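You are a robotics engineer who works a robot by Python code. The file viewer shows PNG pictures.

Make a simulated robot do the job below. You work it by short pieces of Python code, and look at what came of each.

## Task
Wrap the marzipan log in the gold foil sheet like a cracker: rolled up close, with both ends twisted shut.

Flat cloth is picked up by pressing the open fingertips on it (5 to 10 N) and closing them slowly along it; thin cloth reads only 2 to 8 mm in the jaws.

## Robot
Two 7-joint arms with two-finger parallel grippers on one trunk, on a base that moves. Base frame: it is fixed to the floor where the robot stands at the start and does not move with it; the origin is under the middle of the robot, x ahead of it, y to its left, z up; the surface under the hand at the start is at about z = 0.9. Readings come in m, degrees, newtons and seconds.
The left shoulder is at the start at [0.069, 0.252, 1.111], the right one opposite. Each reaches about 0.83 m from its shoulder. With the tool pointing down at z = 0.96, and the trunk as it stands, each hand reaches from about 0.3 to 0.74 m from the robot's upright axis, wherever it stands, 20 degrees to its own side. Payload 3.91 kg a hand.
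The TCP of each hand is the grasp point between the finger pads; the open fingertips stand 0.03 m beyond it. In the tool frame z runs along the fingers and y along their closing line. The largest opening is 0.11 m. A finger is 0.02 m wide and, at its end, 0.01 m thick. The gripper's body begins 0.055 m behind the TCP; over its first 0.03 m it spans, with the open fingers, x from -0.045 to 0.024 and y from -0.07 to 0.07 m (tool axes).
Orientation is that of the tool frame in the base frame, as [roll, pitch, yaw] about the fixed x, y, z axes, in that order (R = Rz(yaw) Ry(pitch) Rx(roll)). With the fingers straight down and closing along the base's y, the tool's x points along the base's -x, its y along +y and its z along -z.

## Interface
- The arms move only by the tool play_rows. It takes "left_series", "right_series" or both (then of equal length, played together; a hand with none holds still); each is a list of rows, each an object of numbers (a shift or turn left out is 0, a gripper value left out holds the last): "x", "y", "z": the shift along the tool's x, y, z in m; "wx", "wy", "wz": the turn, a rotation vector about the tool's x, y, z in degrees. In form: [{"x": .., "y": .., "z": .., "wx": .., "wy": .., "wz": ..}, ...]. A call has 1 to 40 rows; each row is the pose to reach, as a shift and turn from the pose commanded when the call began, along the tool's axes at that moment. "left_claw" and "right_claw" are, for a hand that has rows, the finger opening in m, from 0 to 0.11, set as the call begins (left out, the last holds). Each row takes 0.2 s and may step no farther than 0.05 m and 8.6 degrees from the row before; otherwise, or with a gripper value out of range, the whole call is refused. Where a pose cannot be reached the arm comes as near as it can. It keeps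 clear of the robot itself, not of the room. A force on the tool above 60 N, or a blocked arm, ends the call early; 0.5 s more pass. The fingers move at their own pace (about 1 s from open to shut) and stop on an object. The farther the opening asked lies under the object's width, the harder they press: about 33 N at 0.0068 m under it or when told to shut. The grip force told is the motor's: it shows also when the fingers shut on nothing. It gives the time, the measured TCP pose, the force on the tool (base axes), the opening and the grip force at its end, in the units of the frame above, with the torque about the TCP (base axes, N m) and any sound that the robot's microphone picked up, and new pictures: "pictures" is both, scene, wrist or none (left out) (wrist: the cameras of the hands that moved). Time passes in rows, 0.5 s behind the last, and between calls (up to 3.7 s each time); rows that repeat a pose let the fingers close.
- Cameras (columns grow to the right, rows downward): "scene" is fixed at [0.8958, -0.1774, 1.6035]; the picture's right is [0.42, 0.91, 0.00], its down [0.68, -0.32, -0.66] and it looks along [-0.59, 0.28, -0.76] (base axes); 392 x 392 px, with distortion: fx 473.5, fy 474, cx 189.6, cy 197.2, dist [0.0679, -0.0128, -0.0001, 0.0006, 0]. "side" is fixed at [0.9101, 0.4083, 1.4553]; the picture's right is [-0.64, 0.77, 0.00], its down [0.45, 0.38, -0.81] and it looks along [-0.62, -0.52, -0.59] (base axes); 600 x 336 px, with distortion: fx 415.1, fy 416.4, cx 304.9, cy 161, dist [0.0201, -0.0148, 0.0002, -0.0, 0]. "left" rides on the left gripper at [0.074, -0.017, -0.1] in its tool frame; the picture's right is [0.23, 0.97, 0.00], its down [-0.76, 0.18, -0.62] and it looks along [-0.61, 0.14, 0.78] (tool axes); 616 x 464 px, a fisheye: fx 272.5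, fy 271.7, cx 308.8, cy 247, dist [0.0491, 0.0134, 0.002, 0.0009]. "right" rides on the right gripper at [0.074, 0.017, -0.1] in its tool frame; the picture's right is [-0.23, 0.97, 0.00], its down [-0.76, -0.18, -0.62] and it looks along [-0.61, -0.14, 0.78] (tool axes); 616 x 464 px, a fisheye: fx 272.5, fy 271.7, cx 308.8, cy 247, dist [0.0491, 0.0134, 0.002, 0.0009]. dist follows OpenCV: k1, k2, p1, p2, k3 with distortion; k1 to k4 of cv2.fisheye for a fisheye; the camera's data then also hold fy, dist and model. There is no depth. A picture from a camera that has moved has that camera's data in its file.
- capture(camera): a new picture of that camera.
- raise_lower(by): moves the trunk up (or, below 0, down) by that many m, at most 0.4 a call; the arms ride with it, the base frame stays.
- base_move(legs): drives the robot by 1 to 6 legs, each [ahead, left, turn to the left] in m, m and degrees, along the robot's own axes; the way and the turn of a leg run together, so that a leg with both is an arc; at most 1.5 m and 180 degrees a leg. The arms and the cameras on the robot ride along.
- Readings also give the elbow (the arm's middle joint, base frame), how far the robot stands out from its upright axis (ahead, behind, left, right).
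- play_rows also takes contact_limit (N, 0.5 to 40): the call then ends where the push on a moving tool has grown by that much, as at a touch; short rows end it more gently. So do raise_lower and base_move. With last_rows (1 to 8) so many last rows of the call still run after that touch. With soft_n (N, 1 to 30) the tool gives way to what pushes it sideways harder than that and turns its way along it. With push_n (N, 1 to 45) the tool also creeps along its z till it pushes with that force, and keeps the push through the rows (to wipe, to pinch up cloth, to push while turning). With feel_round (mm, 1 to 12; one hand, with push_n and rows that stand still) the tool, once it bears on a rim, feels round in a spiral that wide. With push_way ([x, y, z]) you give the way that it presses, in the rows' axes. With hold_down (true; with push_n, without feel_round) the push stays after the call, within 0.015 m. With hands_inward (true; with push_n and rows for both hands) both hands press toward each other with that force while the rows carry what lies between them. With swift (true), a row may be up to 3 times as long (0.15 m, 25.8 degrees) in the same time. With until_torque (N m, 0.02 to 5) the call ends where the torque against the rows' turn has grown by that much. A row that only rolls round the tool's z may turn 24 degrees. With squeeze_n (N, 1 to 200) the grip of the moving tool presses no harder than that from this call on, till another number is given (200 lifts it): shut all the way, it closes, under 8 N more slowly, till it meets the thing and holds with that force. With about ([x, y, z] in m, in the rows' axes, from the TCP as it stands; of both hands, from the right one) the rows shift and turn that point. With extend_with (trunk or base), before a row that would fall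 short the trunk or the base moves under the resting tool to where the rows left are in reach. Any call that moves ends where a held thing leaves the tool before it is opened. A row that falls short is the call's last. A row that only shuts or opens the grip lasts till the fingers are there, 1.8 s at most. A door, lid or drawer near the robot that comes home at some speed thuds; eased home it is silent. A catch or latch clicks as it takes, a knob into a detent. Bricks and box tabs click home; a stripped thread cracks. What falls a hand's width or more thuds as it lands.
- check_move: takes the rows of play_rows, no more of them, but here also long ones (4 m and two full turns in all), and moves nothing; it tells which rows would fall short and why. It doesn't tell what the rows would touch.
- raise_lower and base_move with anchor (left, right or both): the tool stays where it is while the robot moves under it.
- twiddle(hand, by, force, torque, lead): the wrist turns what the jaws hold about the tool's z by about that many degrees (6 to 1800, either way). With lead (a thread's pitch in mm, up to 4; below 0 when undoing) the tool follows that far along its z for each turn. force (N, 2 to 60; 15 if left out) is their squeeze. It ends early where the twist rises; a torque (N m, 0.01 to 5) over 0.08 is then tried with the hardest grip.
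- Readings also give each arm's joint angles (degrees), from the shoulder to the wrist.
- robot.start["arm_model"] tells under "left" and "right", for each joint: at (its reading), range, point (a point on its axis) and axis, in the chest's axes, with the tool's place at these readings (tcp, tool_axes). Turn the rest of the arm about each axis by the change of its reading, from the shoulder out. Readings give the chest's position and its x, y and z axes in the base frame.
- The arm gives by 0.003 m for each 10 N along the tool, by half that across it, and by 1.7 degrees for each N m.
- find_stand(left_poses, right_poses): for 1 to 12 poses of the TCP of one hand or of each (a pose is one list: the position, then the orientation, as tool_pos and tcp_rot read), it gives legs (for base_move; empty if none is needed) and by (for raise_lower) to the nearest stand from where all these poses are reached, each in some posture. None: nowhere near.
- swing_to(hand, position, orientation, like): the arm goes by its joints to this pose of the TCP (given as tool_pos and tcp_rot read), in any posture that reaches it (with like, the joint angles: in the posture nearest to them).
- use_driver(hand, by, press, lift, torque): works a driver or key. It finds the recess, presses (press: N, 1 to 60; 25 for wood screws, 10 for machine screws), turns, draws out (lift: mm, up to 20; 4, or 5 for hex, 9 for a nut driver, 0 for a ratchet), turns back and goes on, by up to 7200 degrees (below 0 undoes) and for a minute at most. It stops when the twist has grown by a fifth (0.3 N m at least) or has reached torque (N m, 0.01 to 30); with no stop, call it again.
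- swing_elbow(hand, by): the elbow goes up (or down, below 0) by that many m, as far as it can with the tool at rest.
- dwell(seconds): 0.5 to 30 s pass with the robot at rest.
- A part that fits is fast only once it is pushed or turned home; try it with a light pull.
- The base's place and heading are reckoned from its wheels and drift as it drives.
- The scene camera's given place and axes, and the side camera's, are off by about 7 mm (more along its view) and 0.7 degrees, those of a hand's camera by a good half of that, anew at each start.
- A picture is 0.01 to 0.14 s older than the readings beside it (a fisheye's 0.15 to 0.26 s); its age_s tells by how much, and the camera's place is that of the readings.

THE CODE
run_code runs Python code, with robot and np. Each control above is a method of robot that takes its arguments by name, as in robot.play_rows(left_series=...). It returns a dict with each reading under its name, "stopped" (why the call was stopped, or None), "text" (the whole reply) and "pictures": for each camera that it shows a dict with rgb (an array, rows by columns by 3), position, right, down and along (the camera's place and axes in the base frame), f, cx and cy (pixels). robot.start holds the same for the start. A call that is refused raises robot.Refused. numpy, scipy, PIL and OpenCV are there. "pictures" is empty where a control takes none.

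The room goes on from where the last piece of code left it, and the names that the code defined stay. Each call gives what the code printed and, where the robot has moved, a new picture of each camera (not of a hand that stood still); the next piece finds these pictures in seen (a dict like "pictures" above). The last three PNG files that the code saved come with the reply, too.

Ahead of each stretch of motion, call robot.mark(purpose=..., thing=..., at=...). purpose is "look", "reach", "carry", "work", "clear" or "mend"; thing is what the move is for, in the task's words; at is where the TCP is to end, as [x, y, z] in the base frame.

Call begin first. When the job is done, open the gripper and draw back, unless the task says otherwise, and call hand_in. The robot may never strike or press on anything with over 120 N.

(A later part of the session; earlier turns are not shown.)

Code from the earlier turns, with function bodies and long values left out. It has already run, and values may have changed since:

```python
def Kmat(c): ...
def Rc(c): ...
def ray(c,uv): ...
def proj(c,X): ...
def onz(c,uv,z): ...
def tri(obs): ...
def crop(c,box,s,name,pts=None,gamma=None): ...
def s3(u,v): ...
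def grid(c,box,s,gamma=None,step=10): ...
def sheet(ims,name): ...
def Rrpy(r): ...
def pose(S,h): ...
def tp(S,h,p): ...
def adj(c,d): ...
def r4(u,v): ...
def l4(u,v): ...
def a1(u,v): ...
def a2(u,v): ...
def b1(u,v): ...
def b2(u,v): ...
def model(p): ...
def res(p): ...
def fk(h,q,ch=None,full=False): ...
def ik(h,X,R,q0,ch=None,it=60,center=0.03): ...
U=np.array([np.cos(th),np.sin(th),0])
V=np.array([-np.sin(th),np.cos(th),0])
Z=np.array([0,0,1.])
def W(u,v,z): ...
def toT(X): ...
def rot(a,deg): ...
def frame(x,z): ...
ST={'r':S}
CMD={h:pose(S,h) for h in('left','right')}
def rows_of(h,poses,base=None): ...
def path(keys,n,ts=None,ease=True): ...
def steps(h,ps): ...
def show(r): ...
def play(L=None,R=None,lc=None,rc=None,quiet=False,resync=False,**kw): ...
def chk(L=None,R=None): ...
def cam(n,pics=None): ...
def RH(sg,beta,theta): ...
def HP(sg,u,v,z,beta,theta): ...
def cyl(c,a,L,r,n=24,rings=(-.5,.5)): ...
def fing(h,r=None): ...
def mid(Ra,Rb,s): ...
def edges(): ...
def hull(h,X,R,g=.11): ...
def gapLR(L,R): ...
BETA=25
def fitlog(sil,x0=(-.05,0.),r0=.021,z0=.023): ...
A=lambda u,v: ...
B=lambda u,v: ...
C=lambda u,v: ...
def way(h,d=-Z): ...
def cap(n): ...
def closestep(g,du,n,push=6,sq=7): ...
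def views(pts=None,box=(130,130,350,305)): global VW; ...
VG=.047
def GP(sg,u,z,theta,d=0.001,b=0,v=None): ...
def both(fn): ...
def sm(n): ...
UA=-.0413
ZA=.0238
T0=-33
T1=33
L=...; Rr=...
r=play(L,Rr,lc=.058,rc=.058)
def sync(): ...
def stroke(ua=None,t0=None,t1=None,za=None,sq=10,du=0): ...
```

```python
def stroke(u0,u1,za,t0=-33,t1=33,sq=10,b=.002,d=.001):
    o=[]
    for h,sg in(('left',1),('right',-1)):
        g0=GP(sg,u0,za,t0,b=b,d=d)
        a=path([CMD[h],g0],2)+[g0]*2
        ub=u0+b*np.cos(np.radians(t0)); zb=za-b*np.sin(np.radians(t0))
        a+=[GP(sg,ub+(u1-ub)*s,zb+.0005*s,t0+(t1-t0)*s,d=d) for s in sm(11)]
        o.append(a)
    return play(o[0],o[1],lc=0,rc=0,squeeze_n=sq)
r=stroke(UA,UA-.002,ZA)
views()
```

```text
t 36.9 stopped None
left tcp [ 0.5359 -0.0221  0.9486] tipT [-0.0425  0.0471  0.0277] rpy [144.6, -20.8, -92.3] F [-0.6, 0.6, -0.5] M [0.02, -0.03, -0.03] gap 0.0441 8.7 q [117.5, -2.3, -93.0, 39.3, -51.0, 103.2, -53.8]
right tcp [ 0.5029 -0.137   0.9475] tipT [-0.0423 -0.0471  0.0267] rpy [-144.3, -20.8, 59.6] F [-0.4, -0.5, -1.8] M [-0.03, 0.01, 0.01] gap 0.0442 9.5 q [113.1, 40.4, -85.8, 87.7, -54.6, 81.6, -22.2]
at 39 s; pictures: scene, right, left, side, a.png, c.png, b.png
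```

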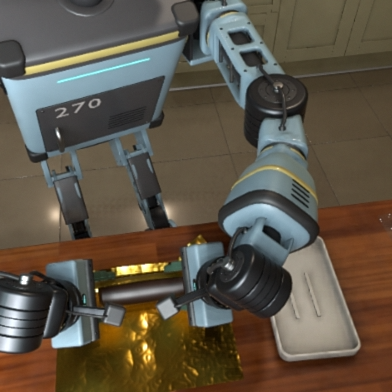

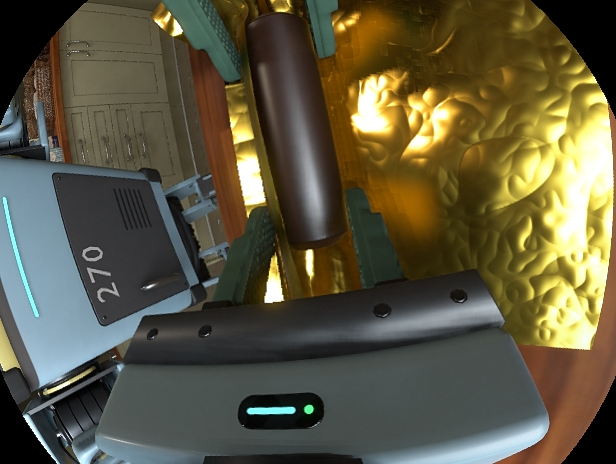

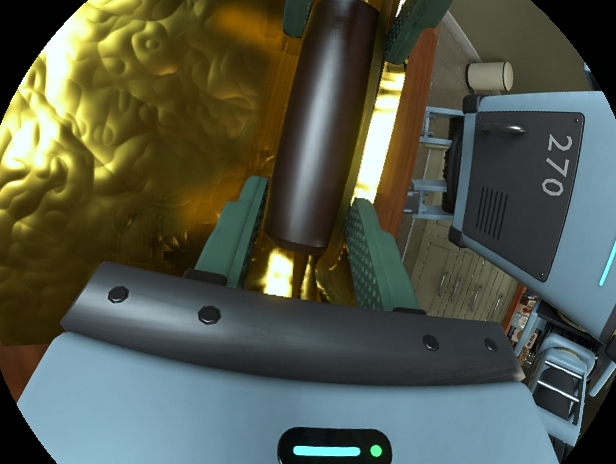

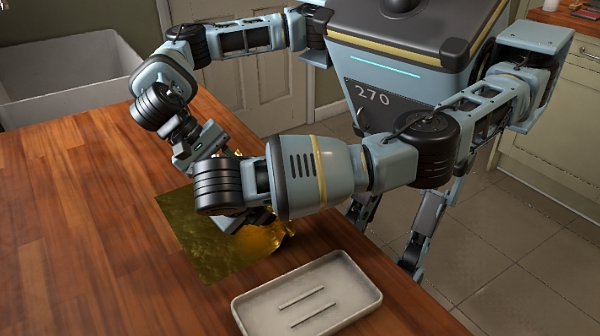

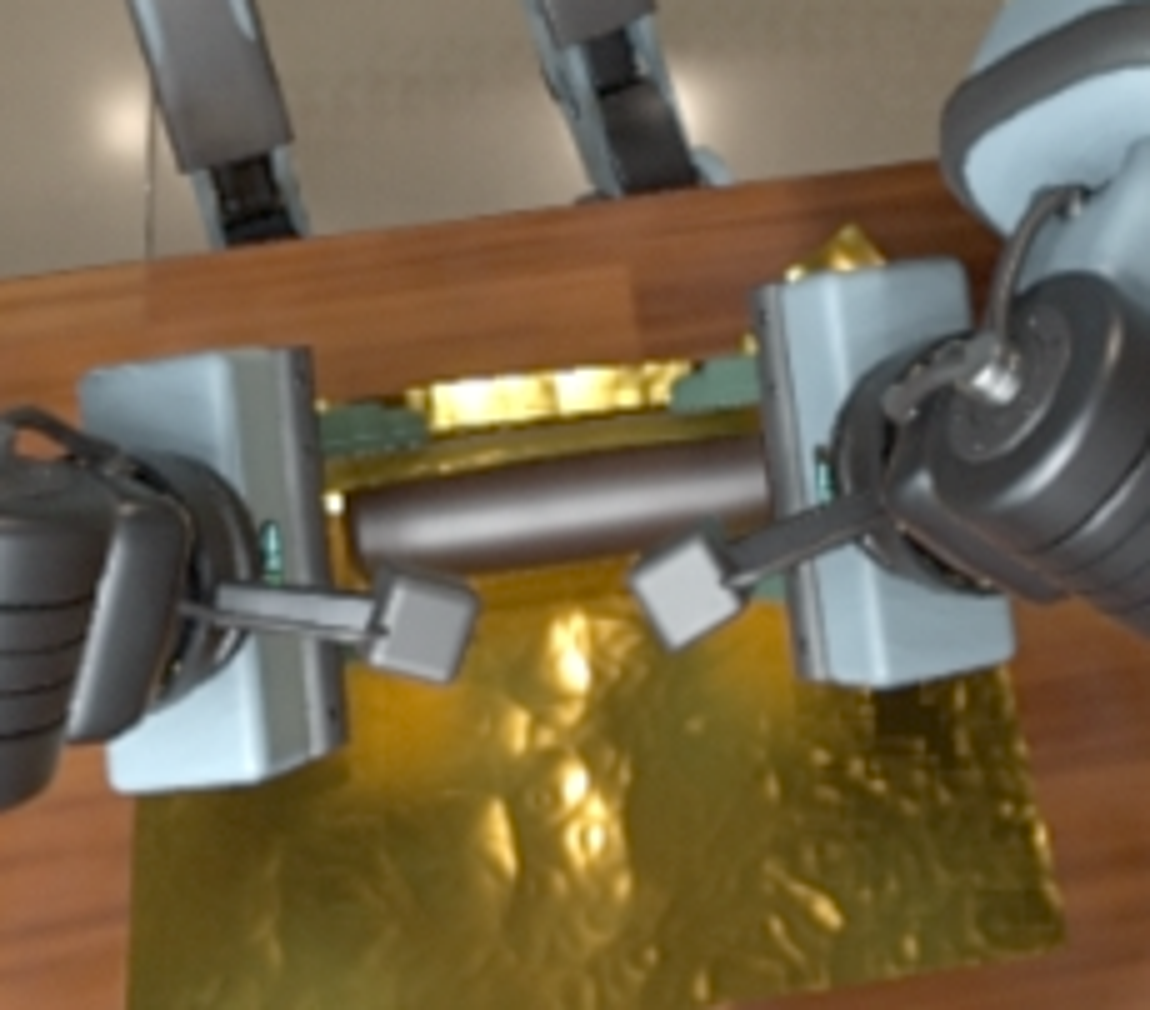

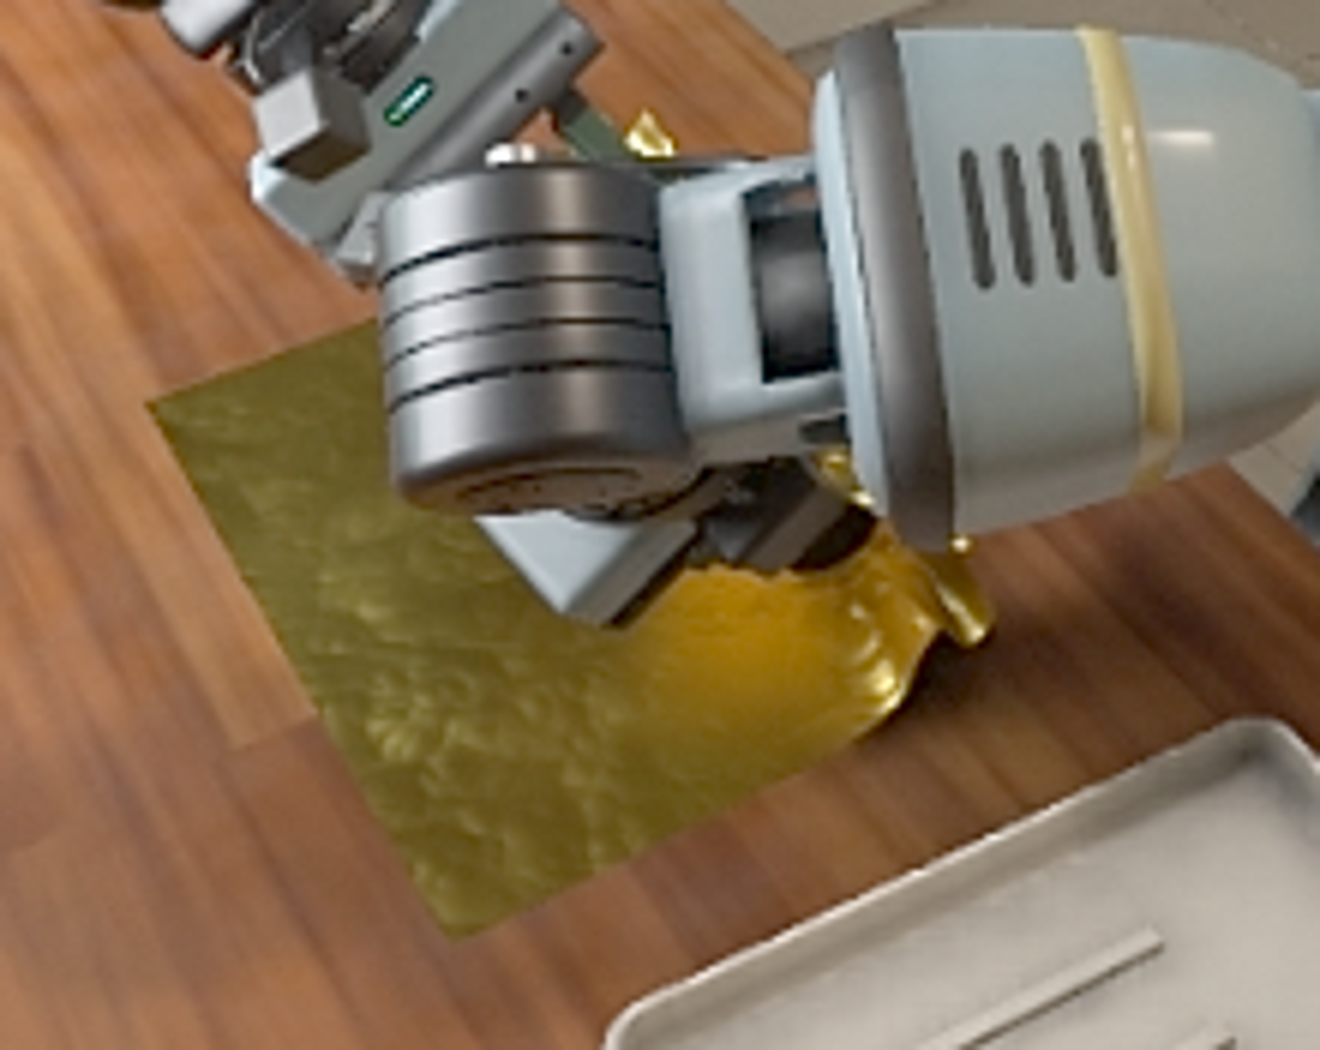

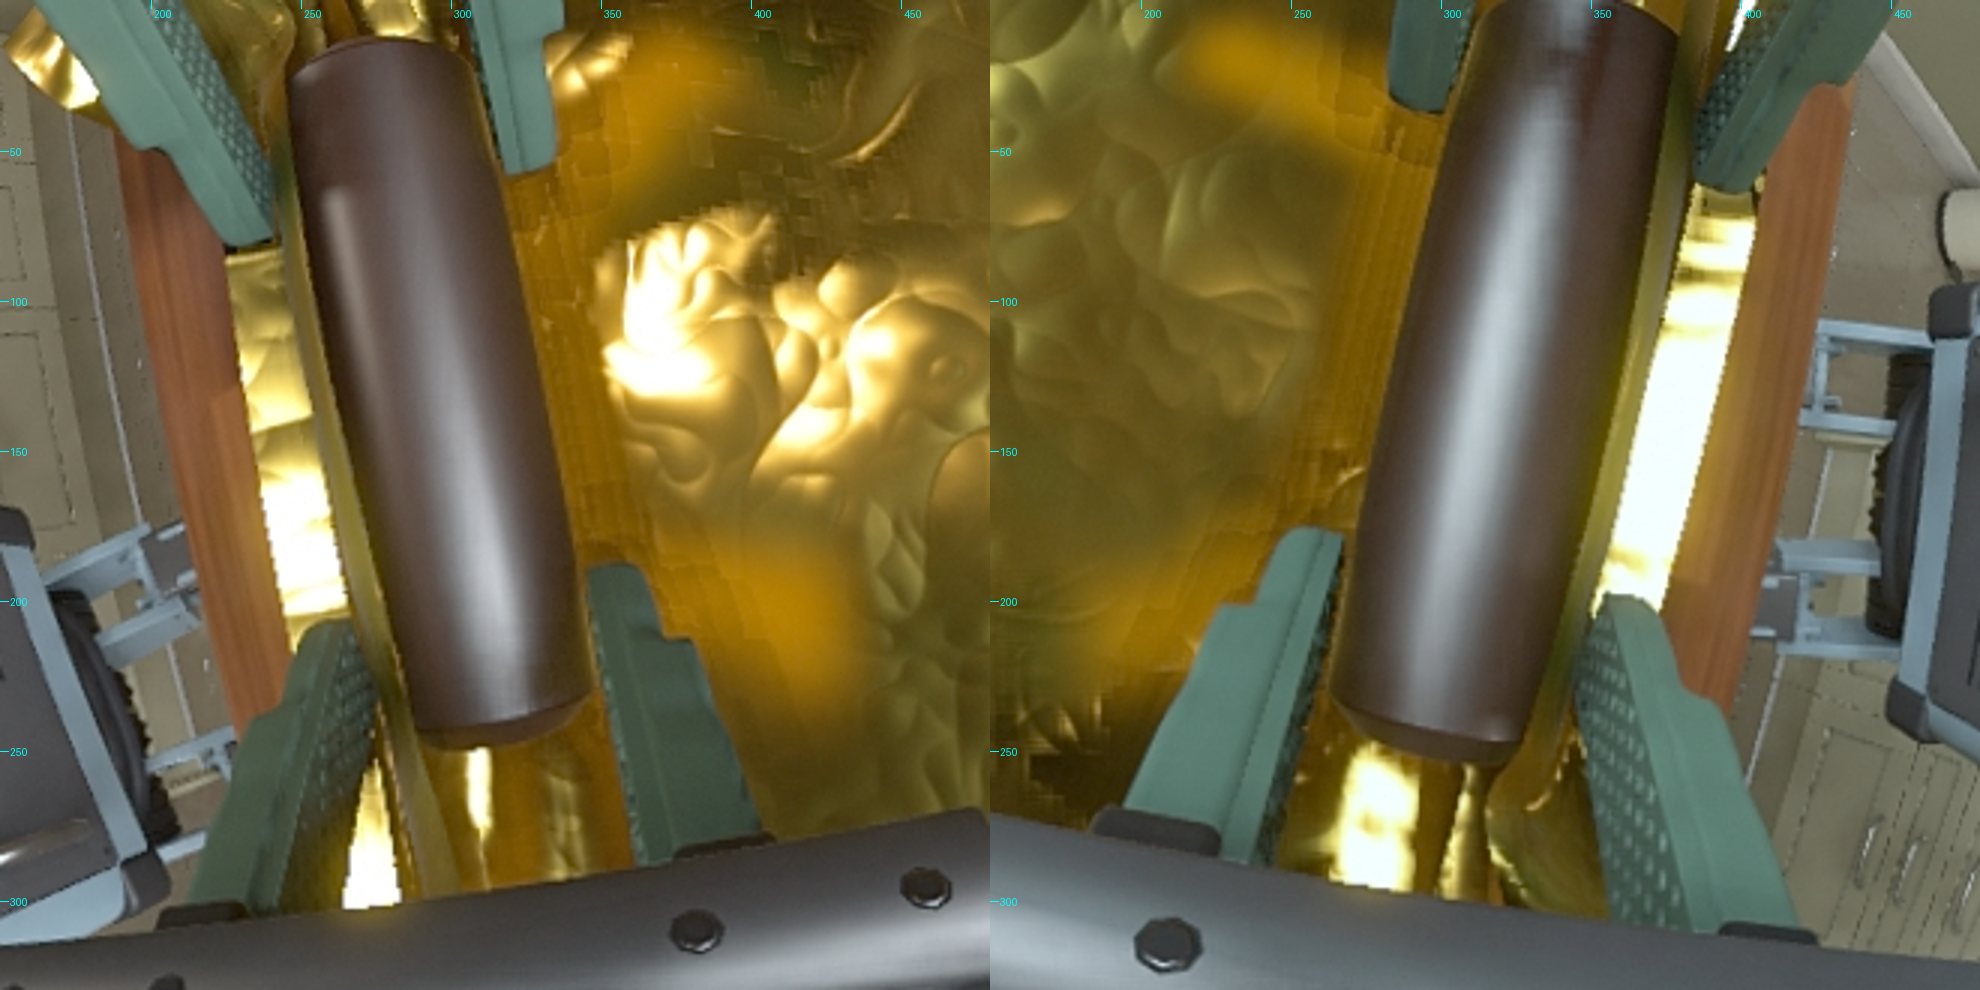

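```python
def P2(keys,n,ts=None):
    return [path([CMD[h]]+[GP(sg,*k[:3],**k[3]) for k in keys],n,ts) for h,sg in(('left',1),('right',-1))]
UA=UA-.002
L,Rr=P2([(UA,ZA,29,dict(d=-.003,b=-.0095)),(UA,ZA,-8,dict(d=.001,b=-.0095))],8,[0,.22,1]); print(steps('left',L))
r=play(L,Rr,lc=.067,rc=.067)
L,Rr=P2([(UA,ZA,-33,dict(b=.0035))],5); print(steps('left',L))
r=play(L,Rr,lc=.056,rc=.056)
views()
```

```text
(np.float64(0.005928752419490511), np.float64(7.736127804487177))
t 43.1 stopped None
left tcp [ 0.5091 -0.0143  0.9501] tipT [-0.0518  0.0471  0.0252] rpy [-171.1, -24.8, -110.0] F [0.6, -0.4, 0.0] M [-0.01, -0.01, 0.01] gap 0.067 0.1 q [123.9, 22.6, -96.3, 95.1, -76.6, 60.4, -38.7]
right tcp [ 0.4731 -0.1292  0.9525] tipT [-0.0545 -0.048   0.0275] rpy [171.1, -24.5, 77.7] F [-0.2, 0.1, -0.3] M [0.01, -0.04, -0.02] gap 0.0671 0.1 q [121.5, 49.0, -92.3, 122.0, -96.1, 63.9, -0.9]
(np.float64(0.0003617740736958232), np.float64(6.5600000000000085))
t 45.1 stopped None
left tcp [ 0.5077 -0.0145  0.9484] tipT [-0.0421  0.0465  0.0276] rpy [-144.2, -20.6, -120.7] F [-1.0, -0.2, 1.3] M [0.02, 0.01, 0.01] gap 0.0566 0.1 q [126.3, 28.5, -102.5, 112.3, -111.4, 44.3, -18.9]
right tcp [ 0.4723 -0.129   0.9485] tipT [-0.0444 -0.0479  0.0276] rpy [144.6, -20.8, 88.2] F [0.1, -0.2, 1.0] M [0.03, 0.03, -0.03] gap 0.058 0.0 q [122.5, 49.0, -98.4, 134.7, -130.1, 67.0, 14.1]
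at 45 s; pictures: scene, right, left, side, a.png, c.png, b.png
```

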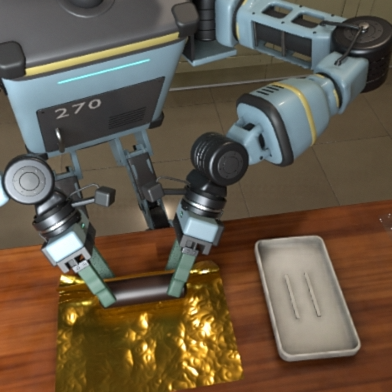

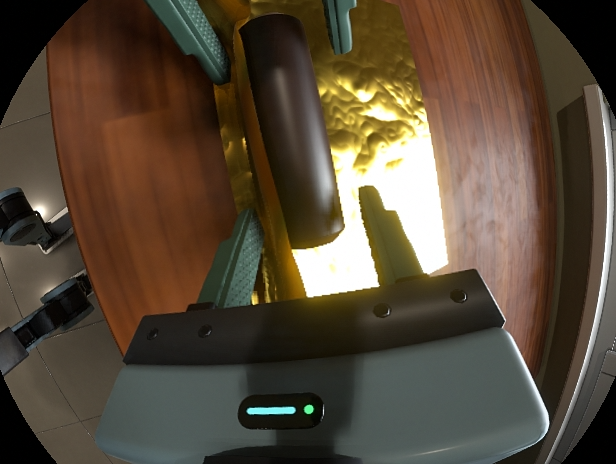

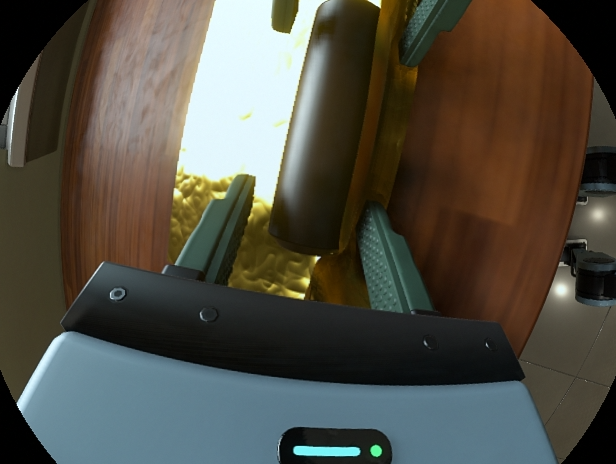

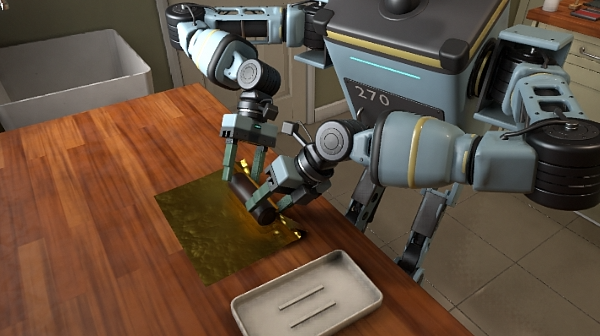

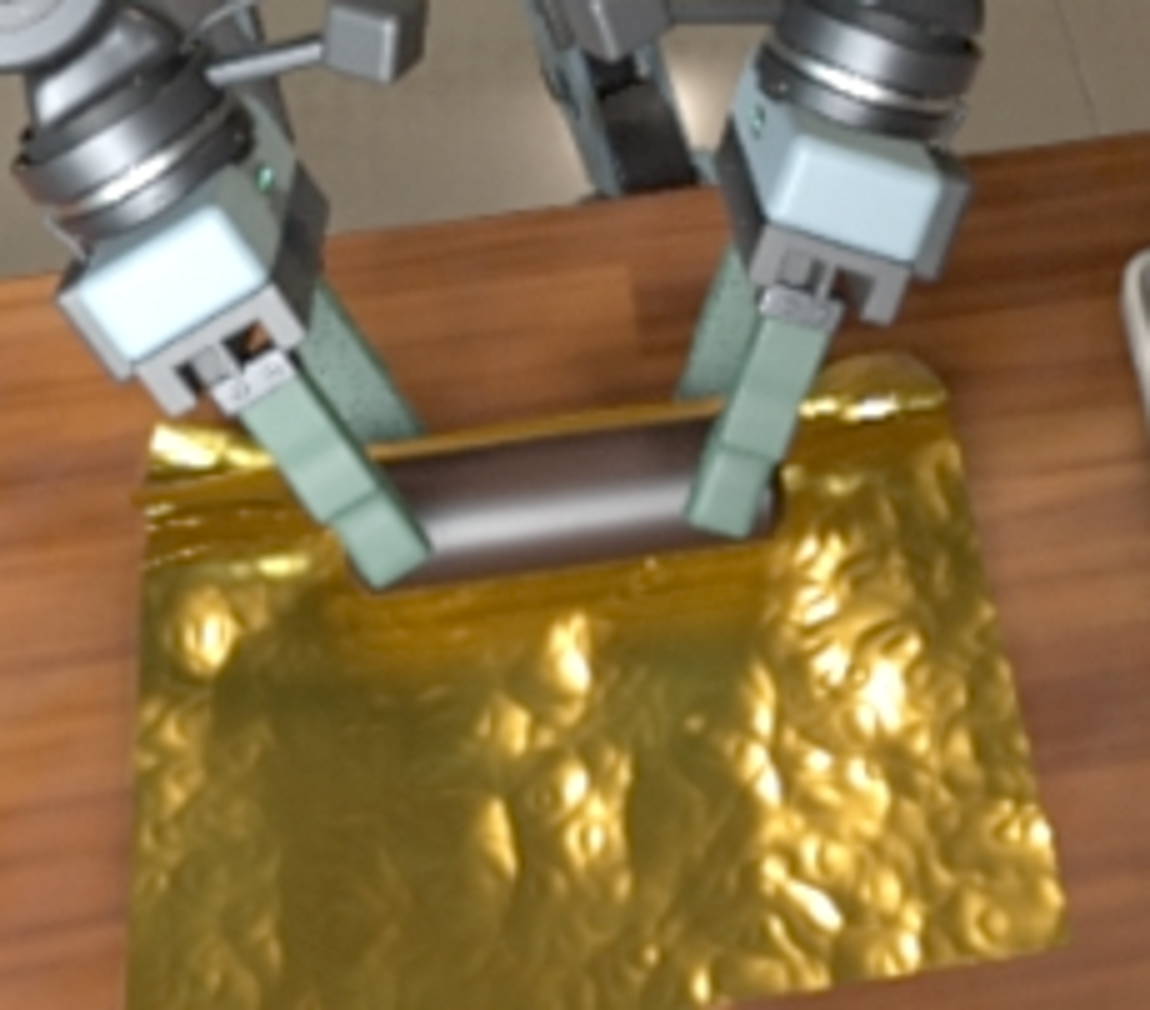

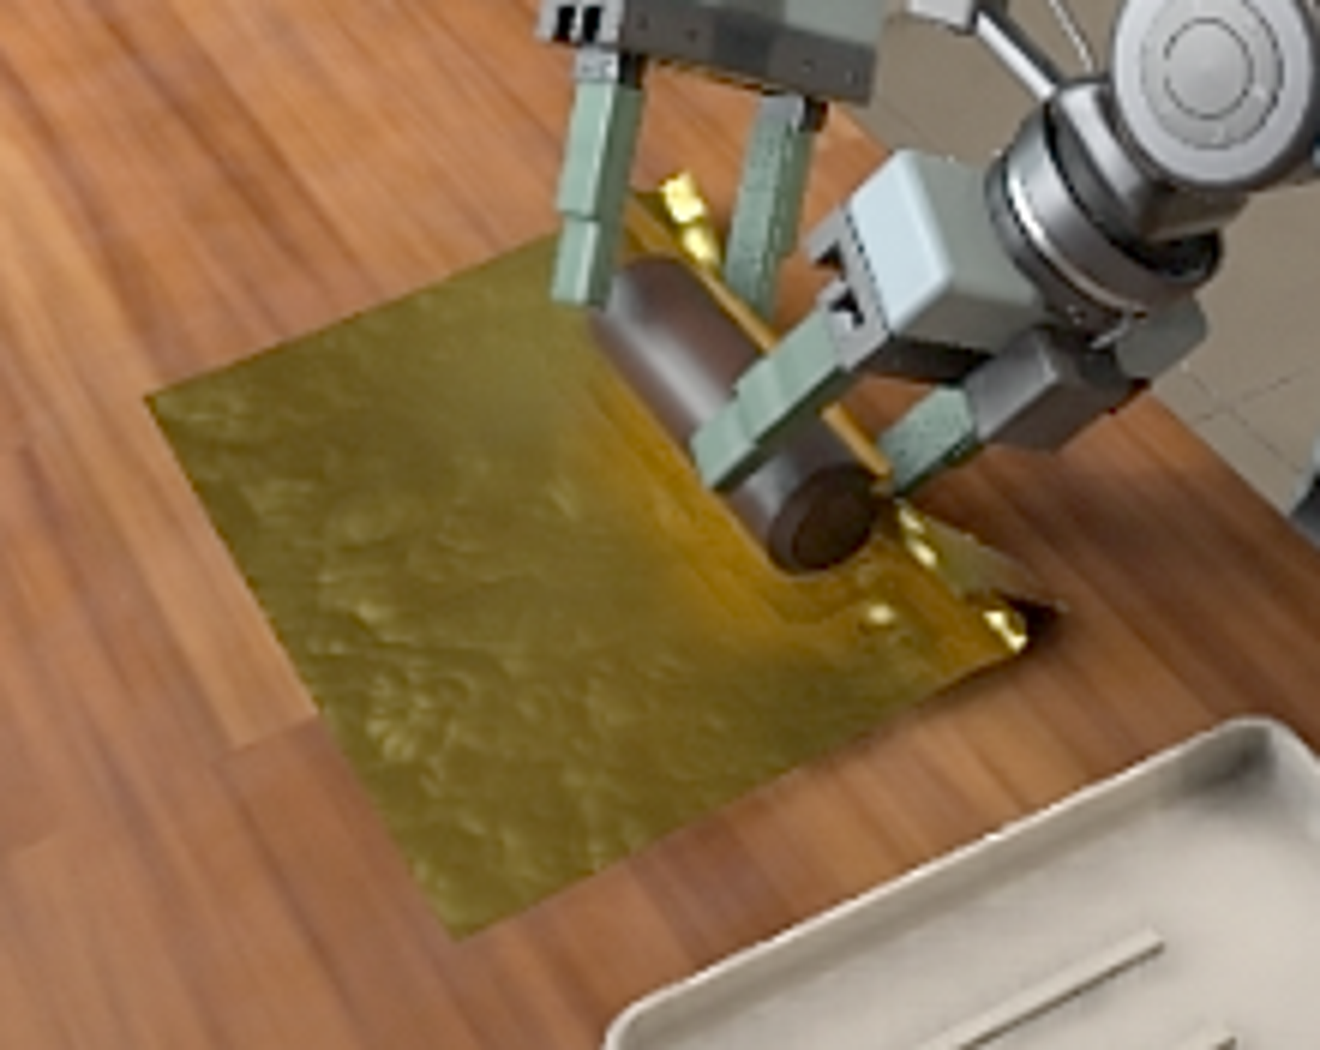

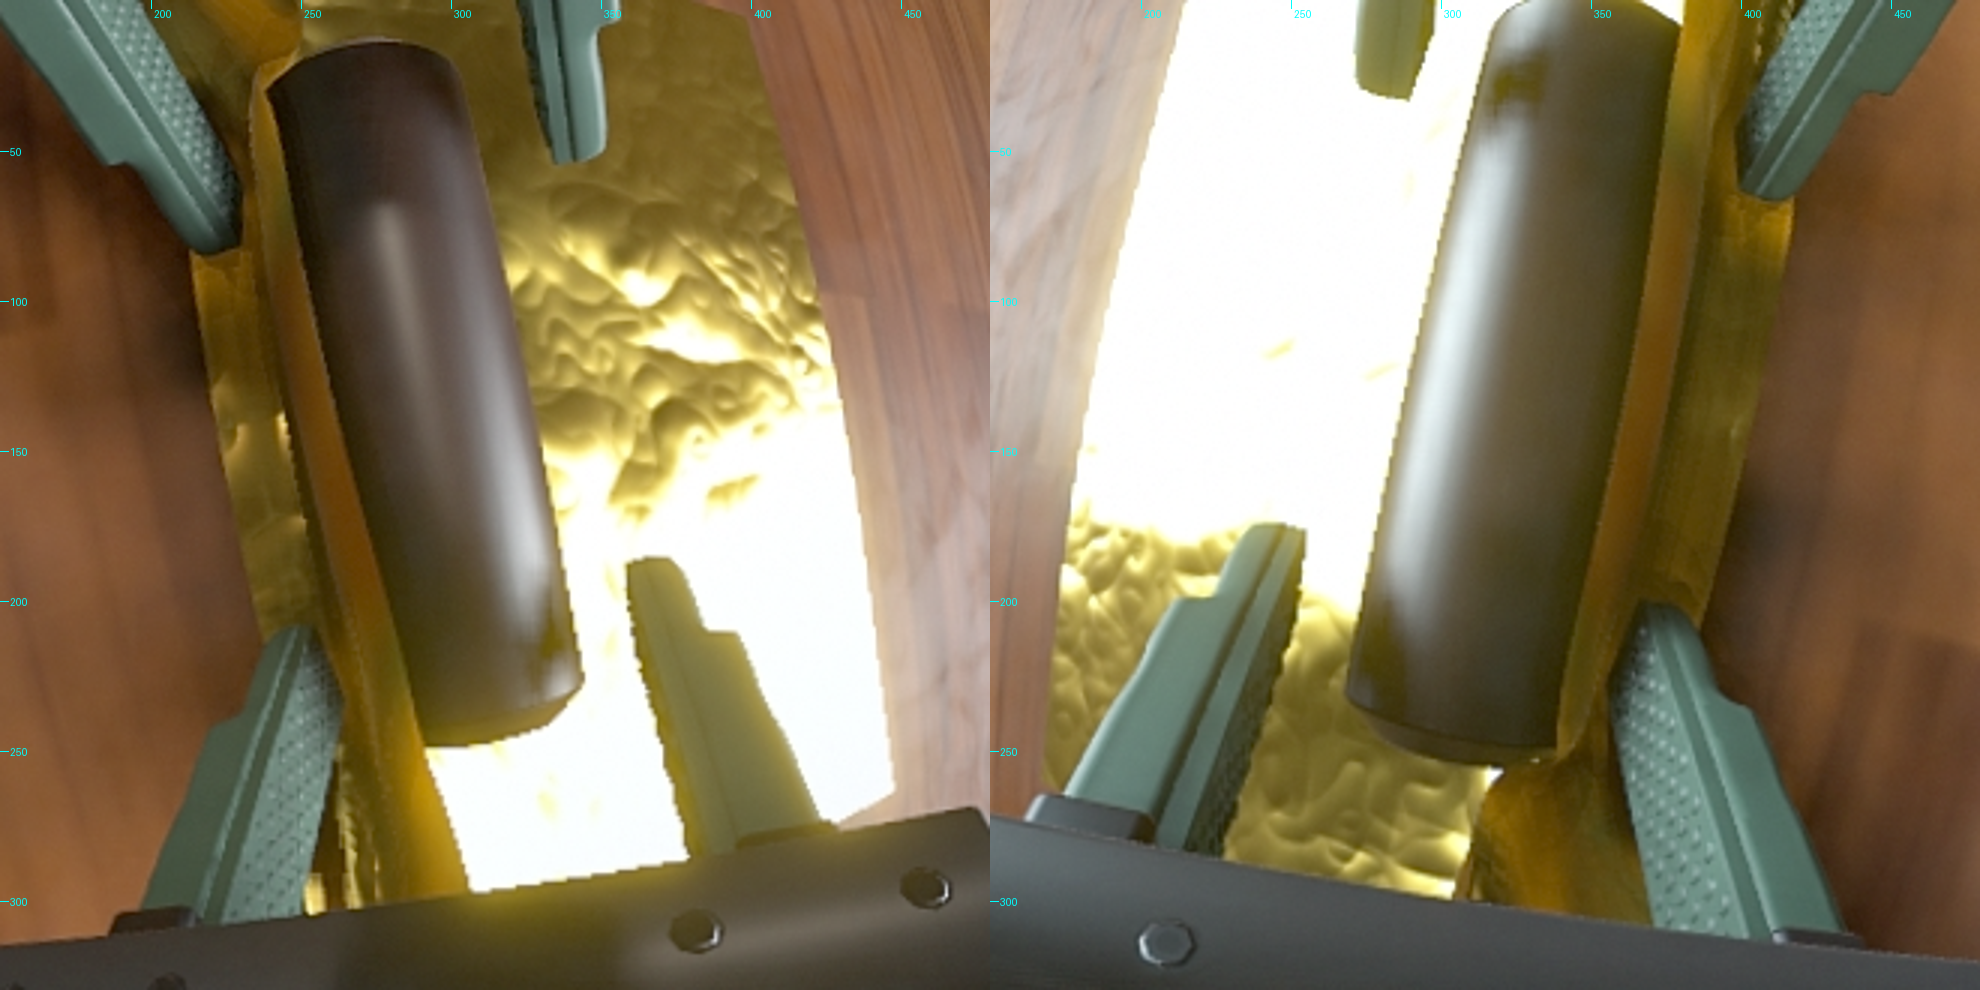

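```python
def avg(n,k=4):
    cs=[cap(n) for _ in range(k)]; c=cs[-1]; c['rgb']=np.mean([x['rgb'].astype(float) for x in cs],0).astype(np.uint8); return c
sc,sd=avg('scene'),avg('side')
sheet([grid(sc,(45,255,115,315),12,.7),grid(sc,(165,245,235,305),12,.7)],'a.png')
sheet([grid(sd,(210,145,270,195),14,.6),grid(sd,(255,195,320,250),14,.6)],'c.png')
sheet([grid(VW['left'],(330,0,460,130),7,.6),grid(VW['right'],(150,0,280,130),7,.6)],'b.png')
```

```text
at 45 s; pictures: a.png, c.png, b.png
```

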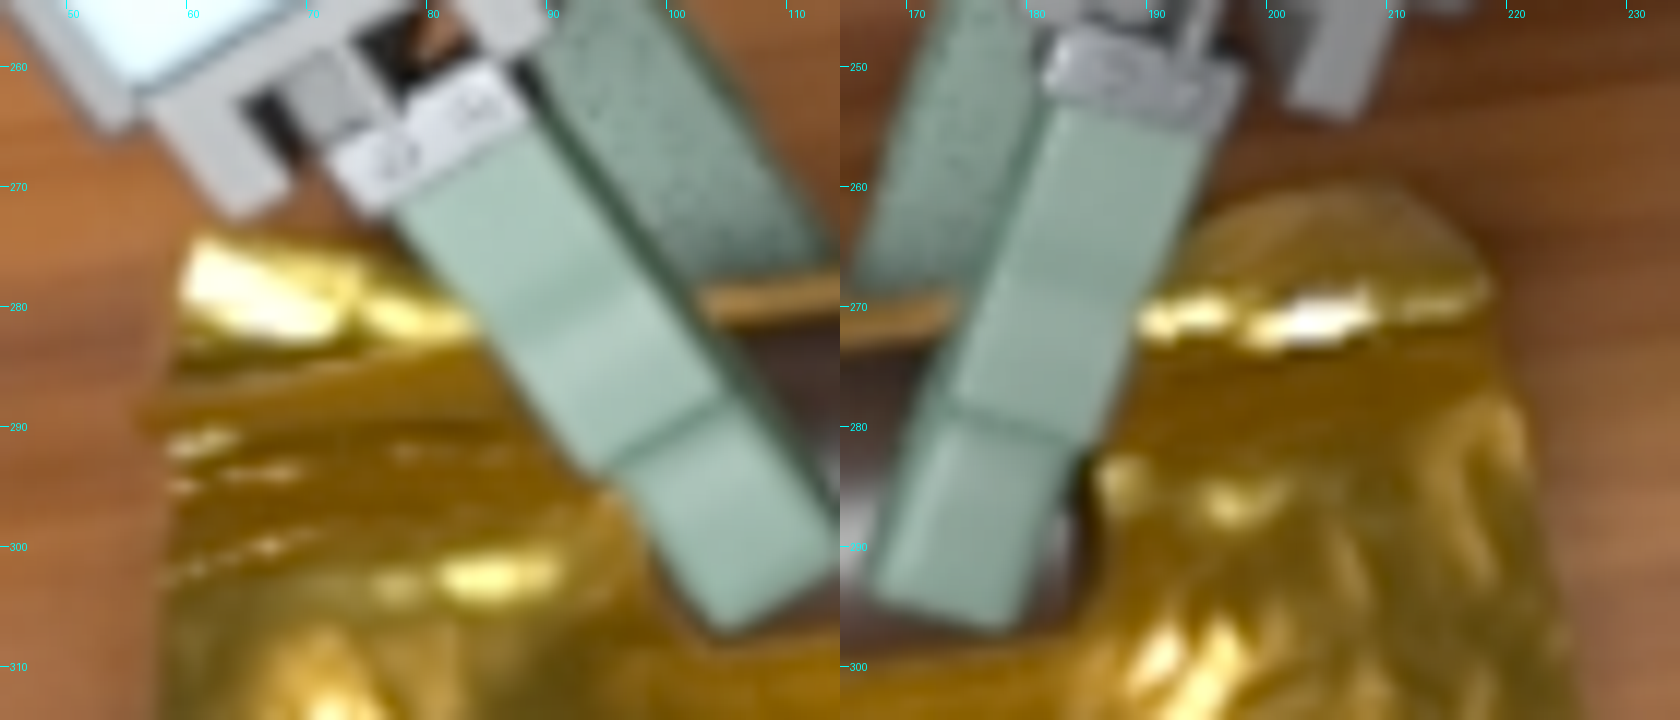

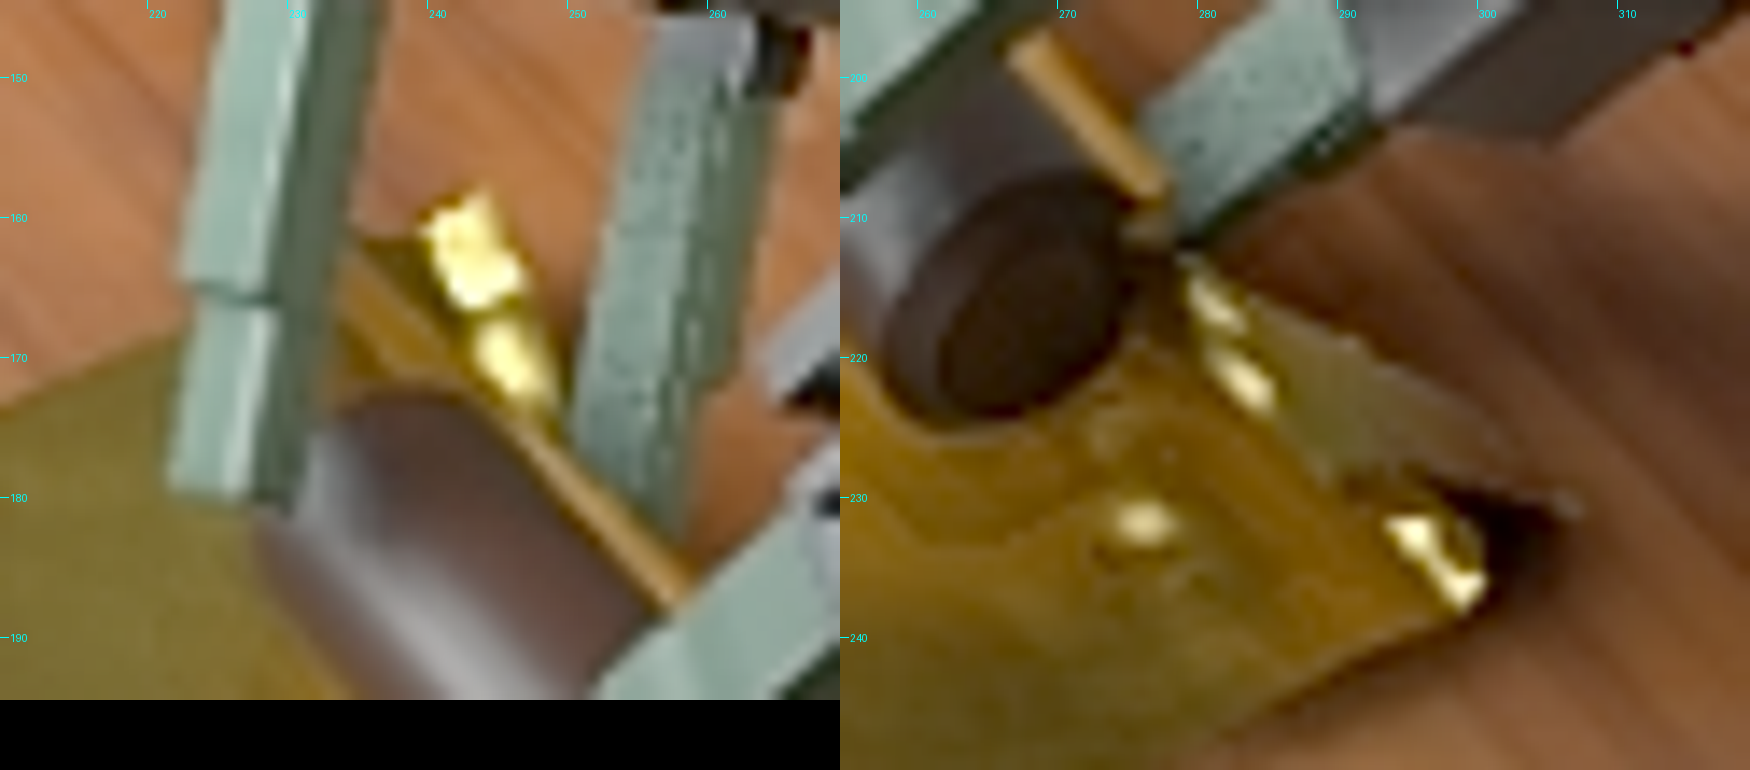

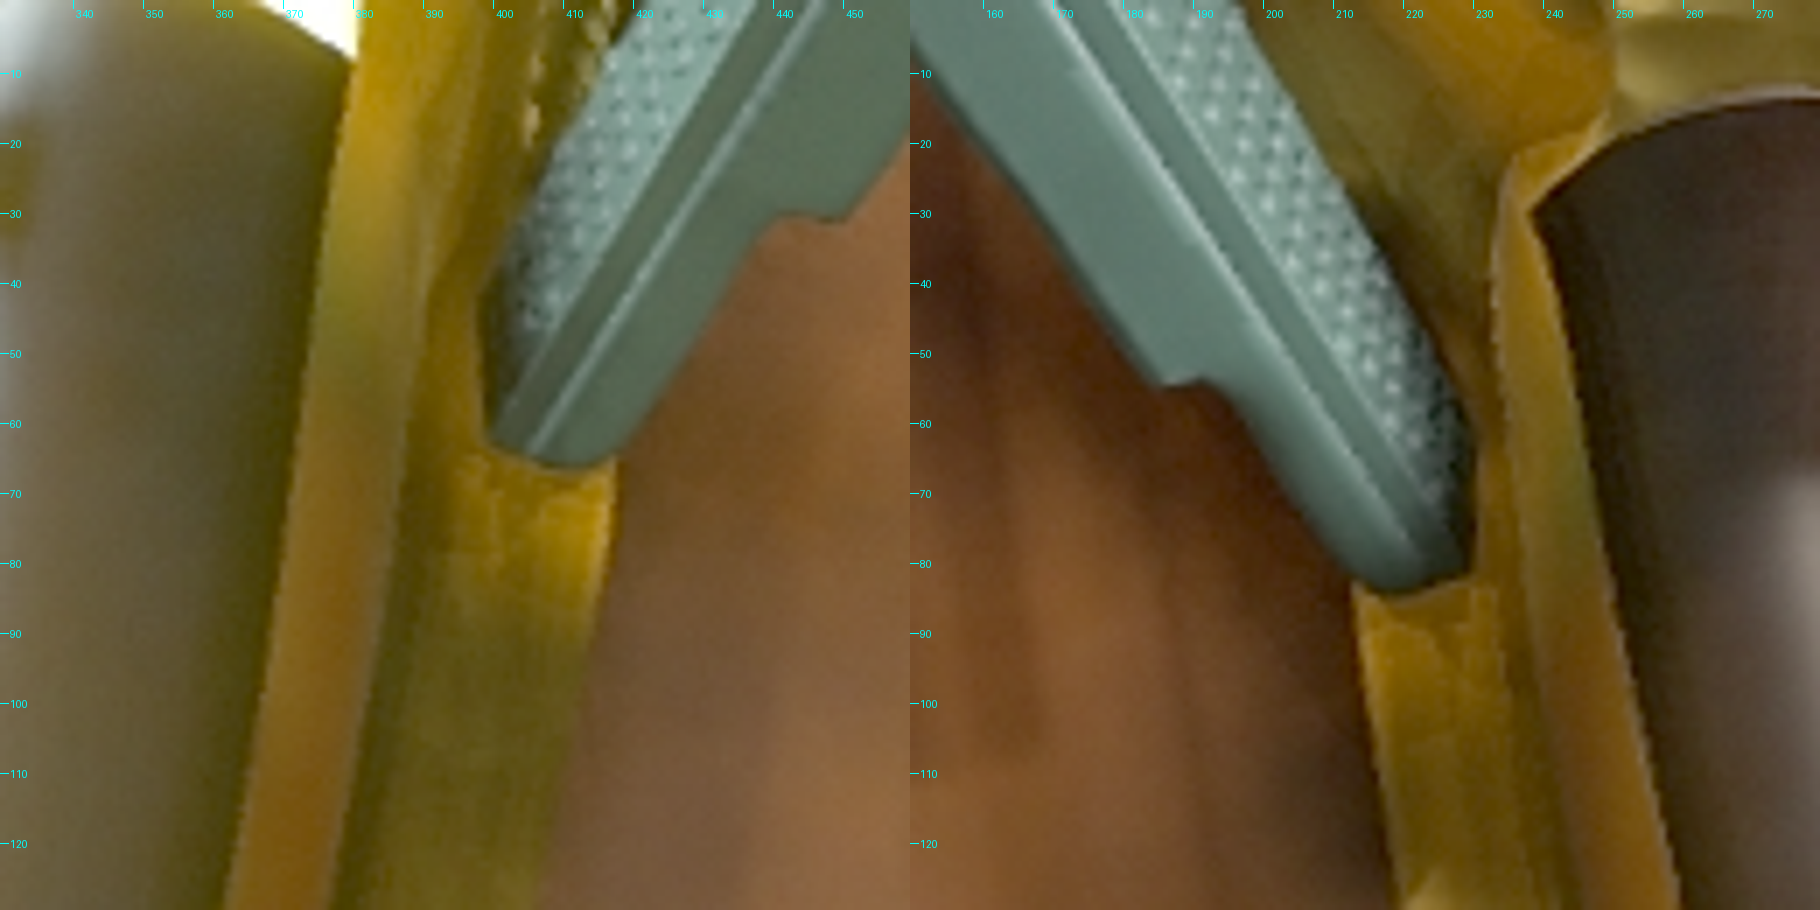

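```python
robot.mark(purpose='mend',thing='foil flap on the log',at=[float(x) for x in GP(1,UA,ZA,T1)[0]])
r=stroke(UA,UA-.004,ZA,t1=35); UA-=.004
views()
```

```text
t 53.4 stopped None
left tcp [ 0.5351 -0.021   0.9474] tipT [-0.0444  0.0478  0.0272] rpy [142.3, -20.7, -91.3] F [-0.2, 0.0, -1.1] M [-0.02, -0.02, 0.01] gap 0.0438 9.3 q [117.8, -3.2, -95.7, 37.2, -47.7, 104.3, -54.6]
right tcp [ 0.499  -0.1374  0.9468] tipT [-0.0468 -0.0486  0.0266] rpy [-142.0, -20.1, 58.6] F [0.9, 0.2, -1.1] M [-0.04, 0.01, -0.04] gap 0.044 9.1 q [113.9, 40.4, -87.6, 87.2, -51.8, 81.4, -22.5]
at 56 s; pictures: scene, right, left, side, a.png, c.png, b.png
```

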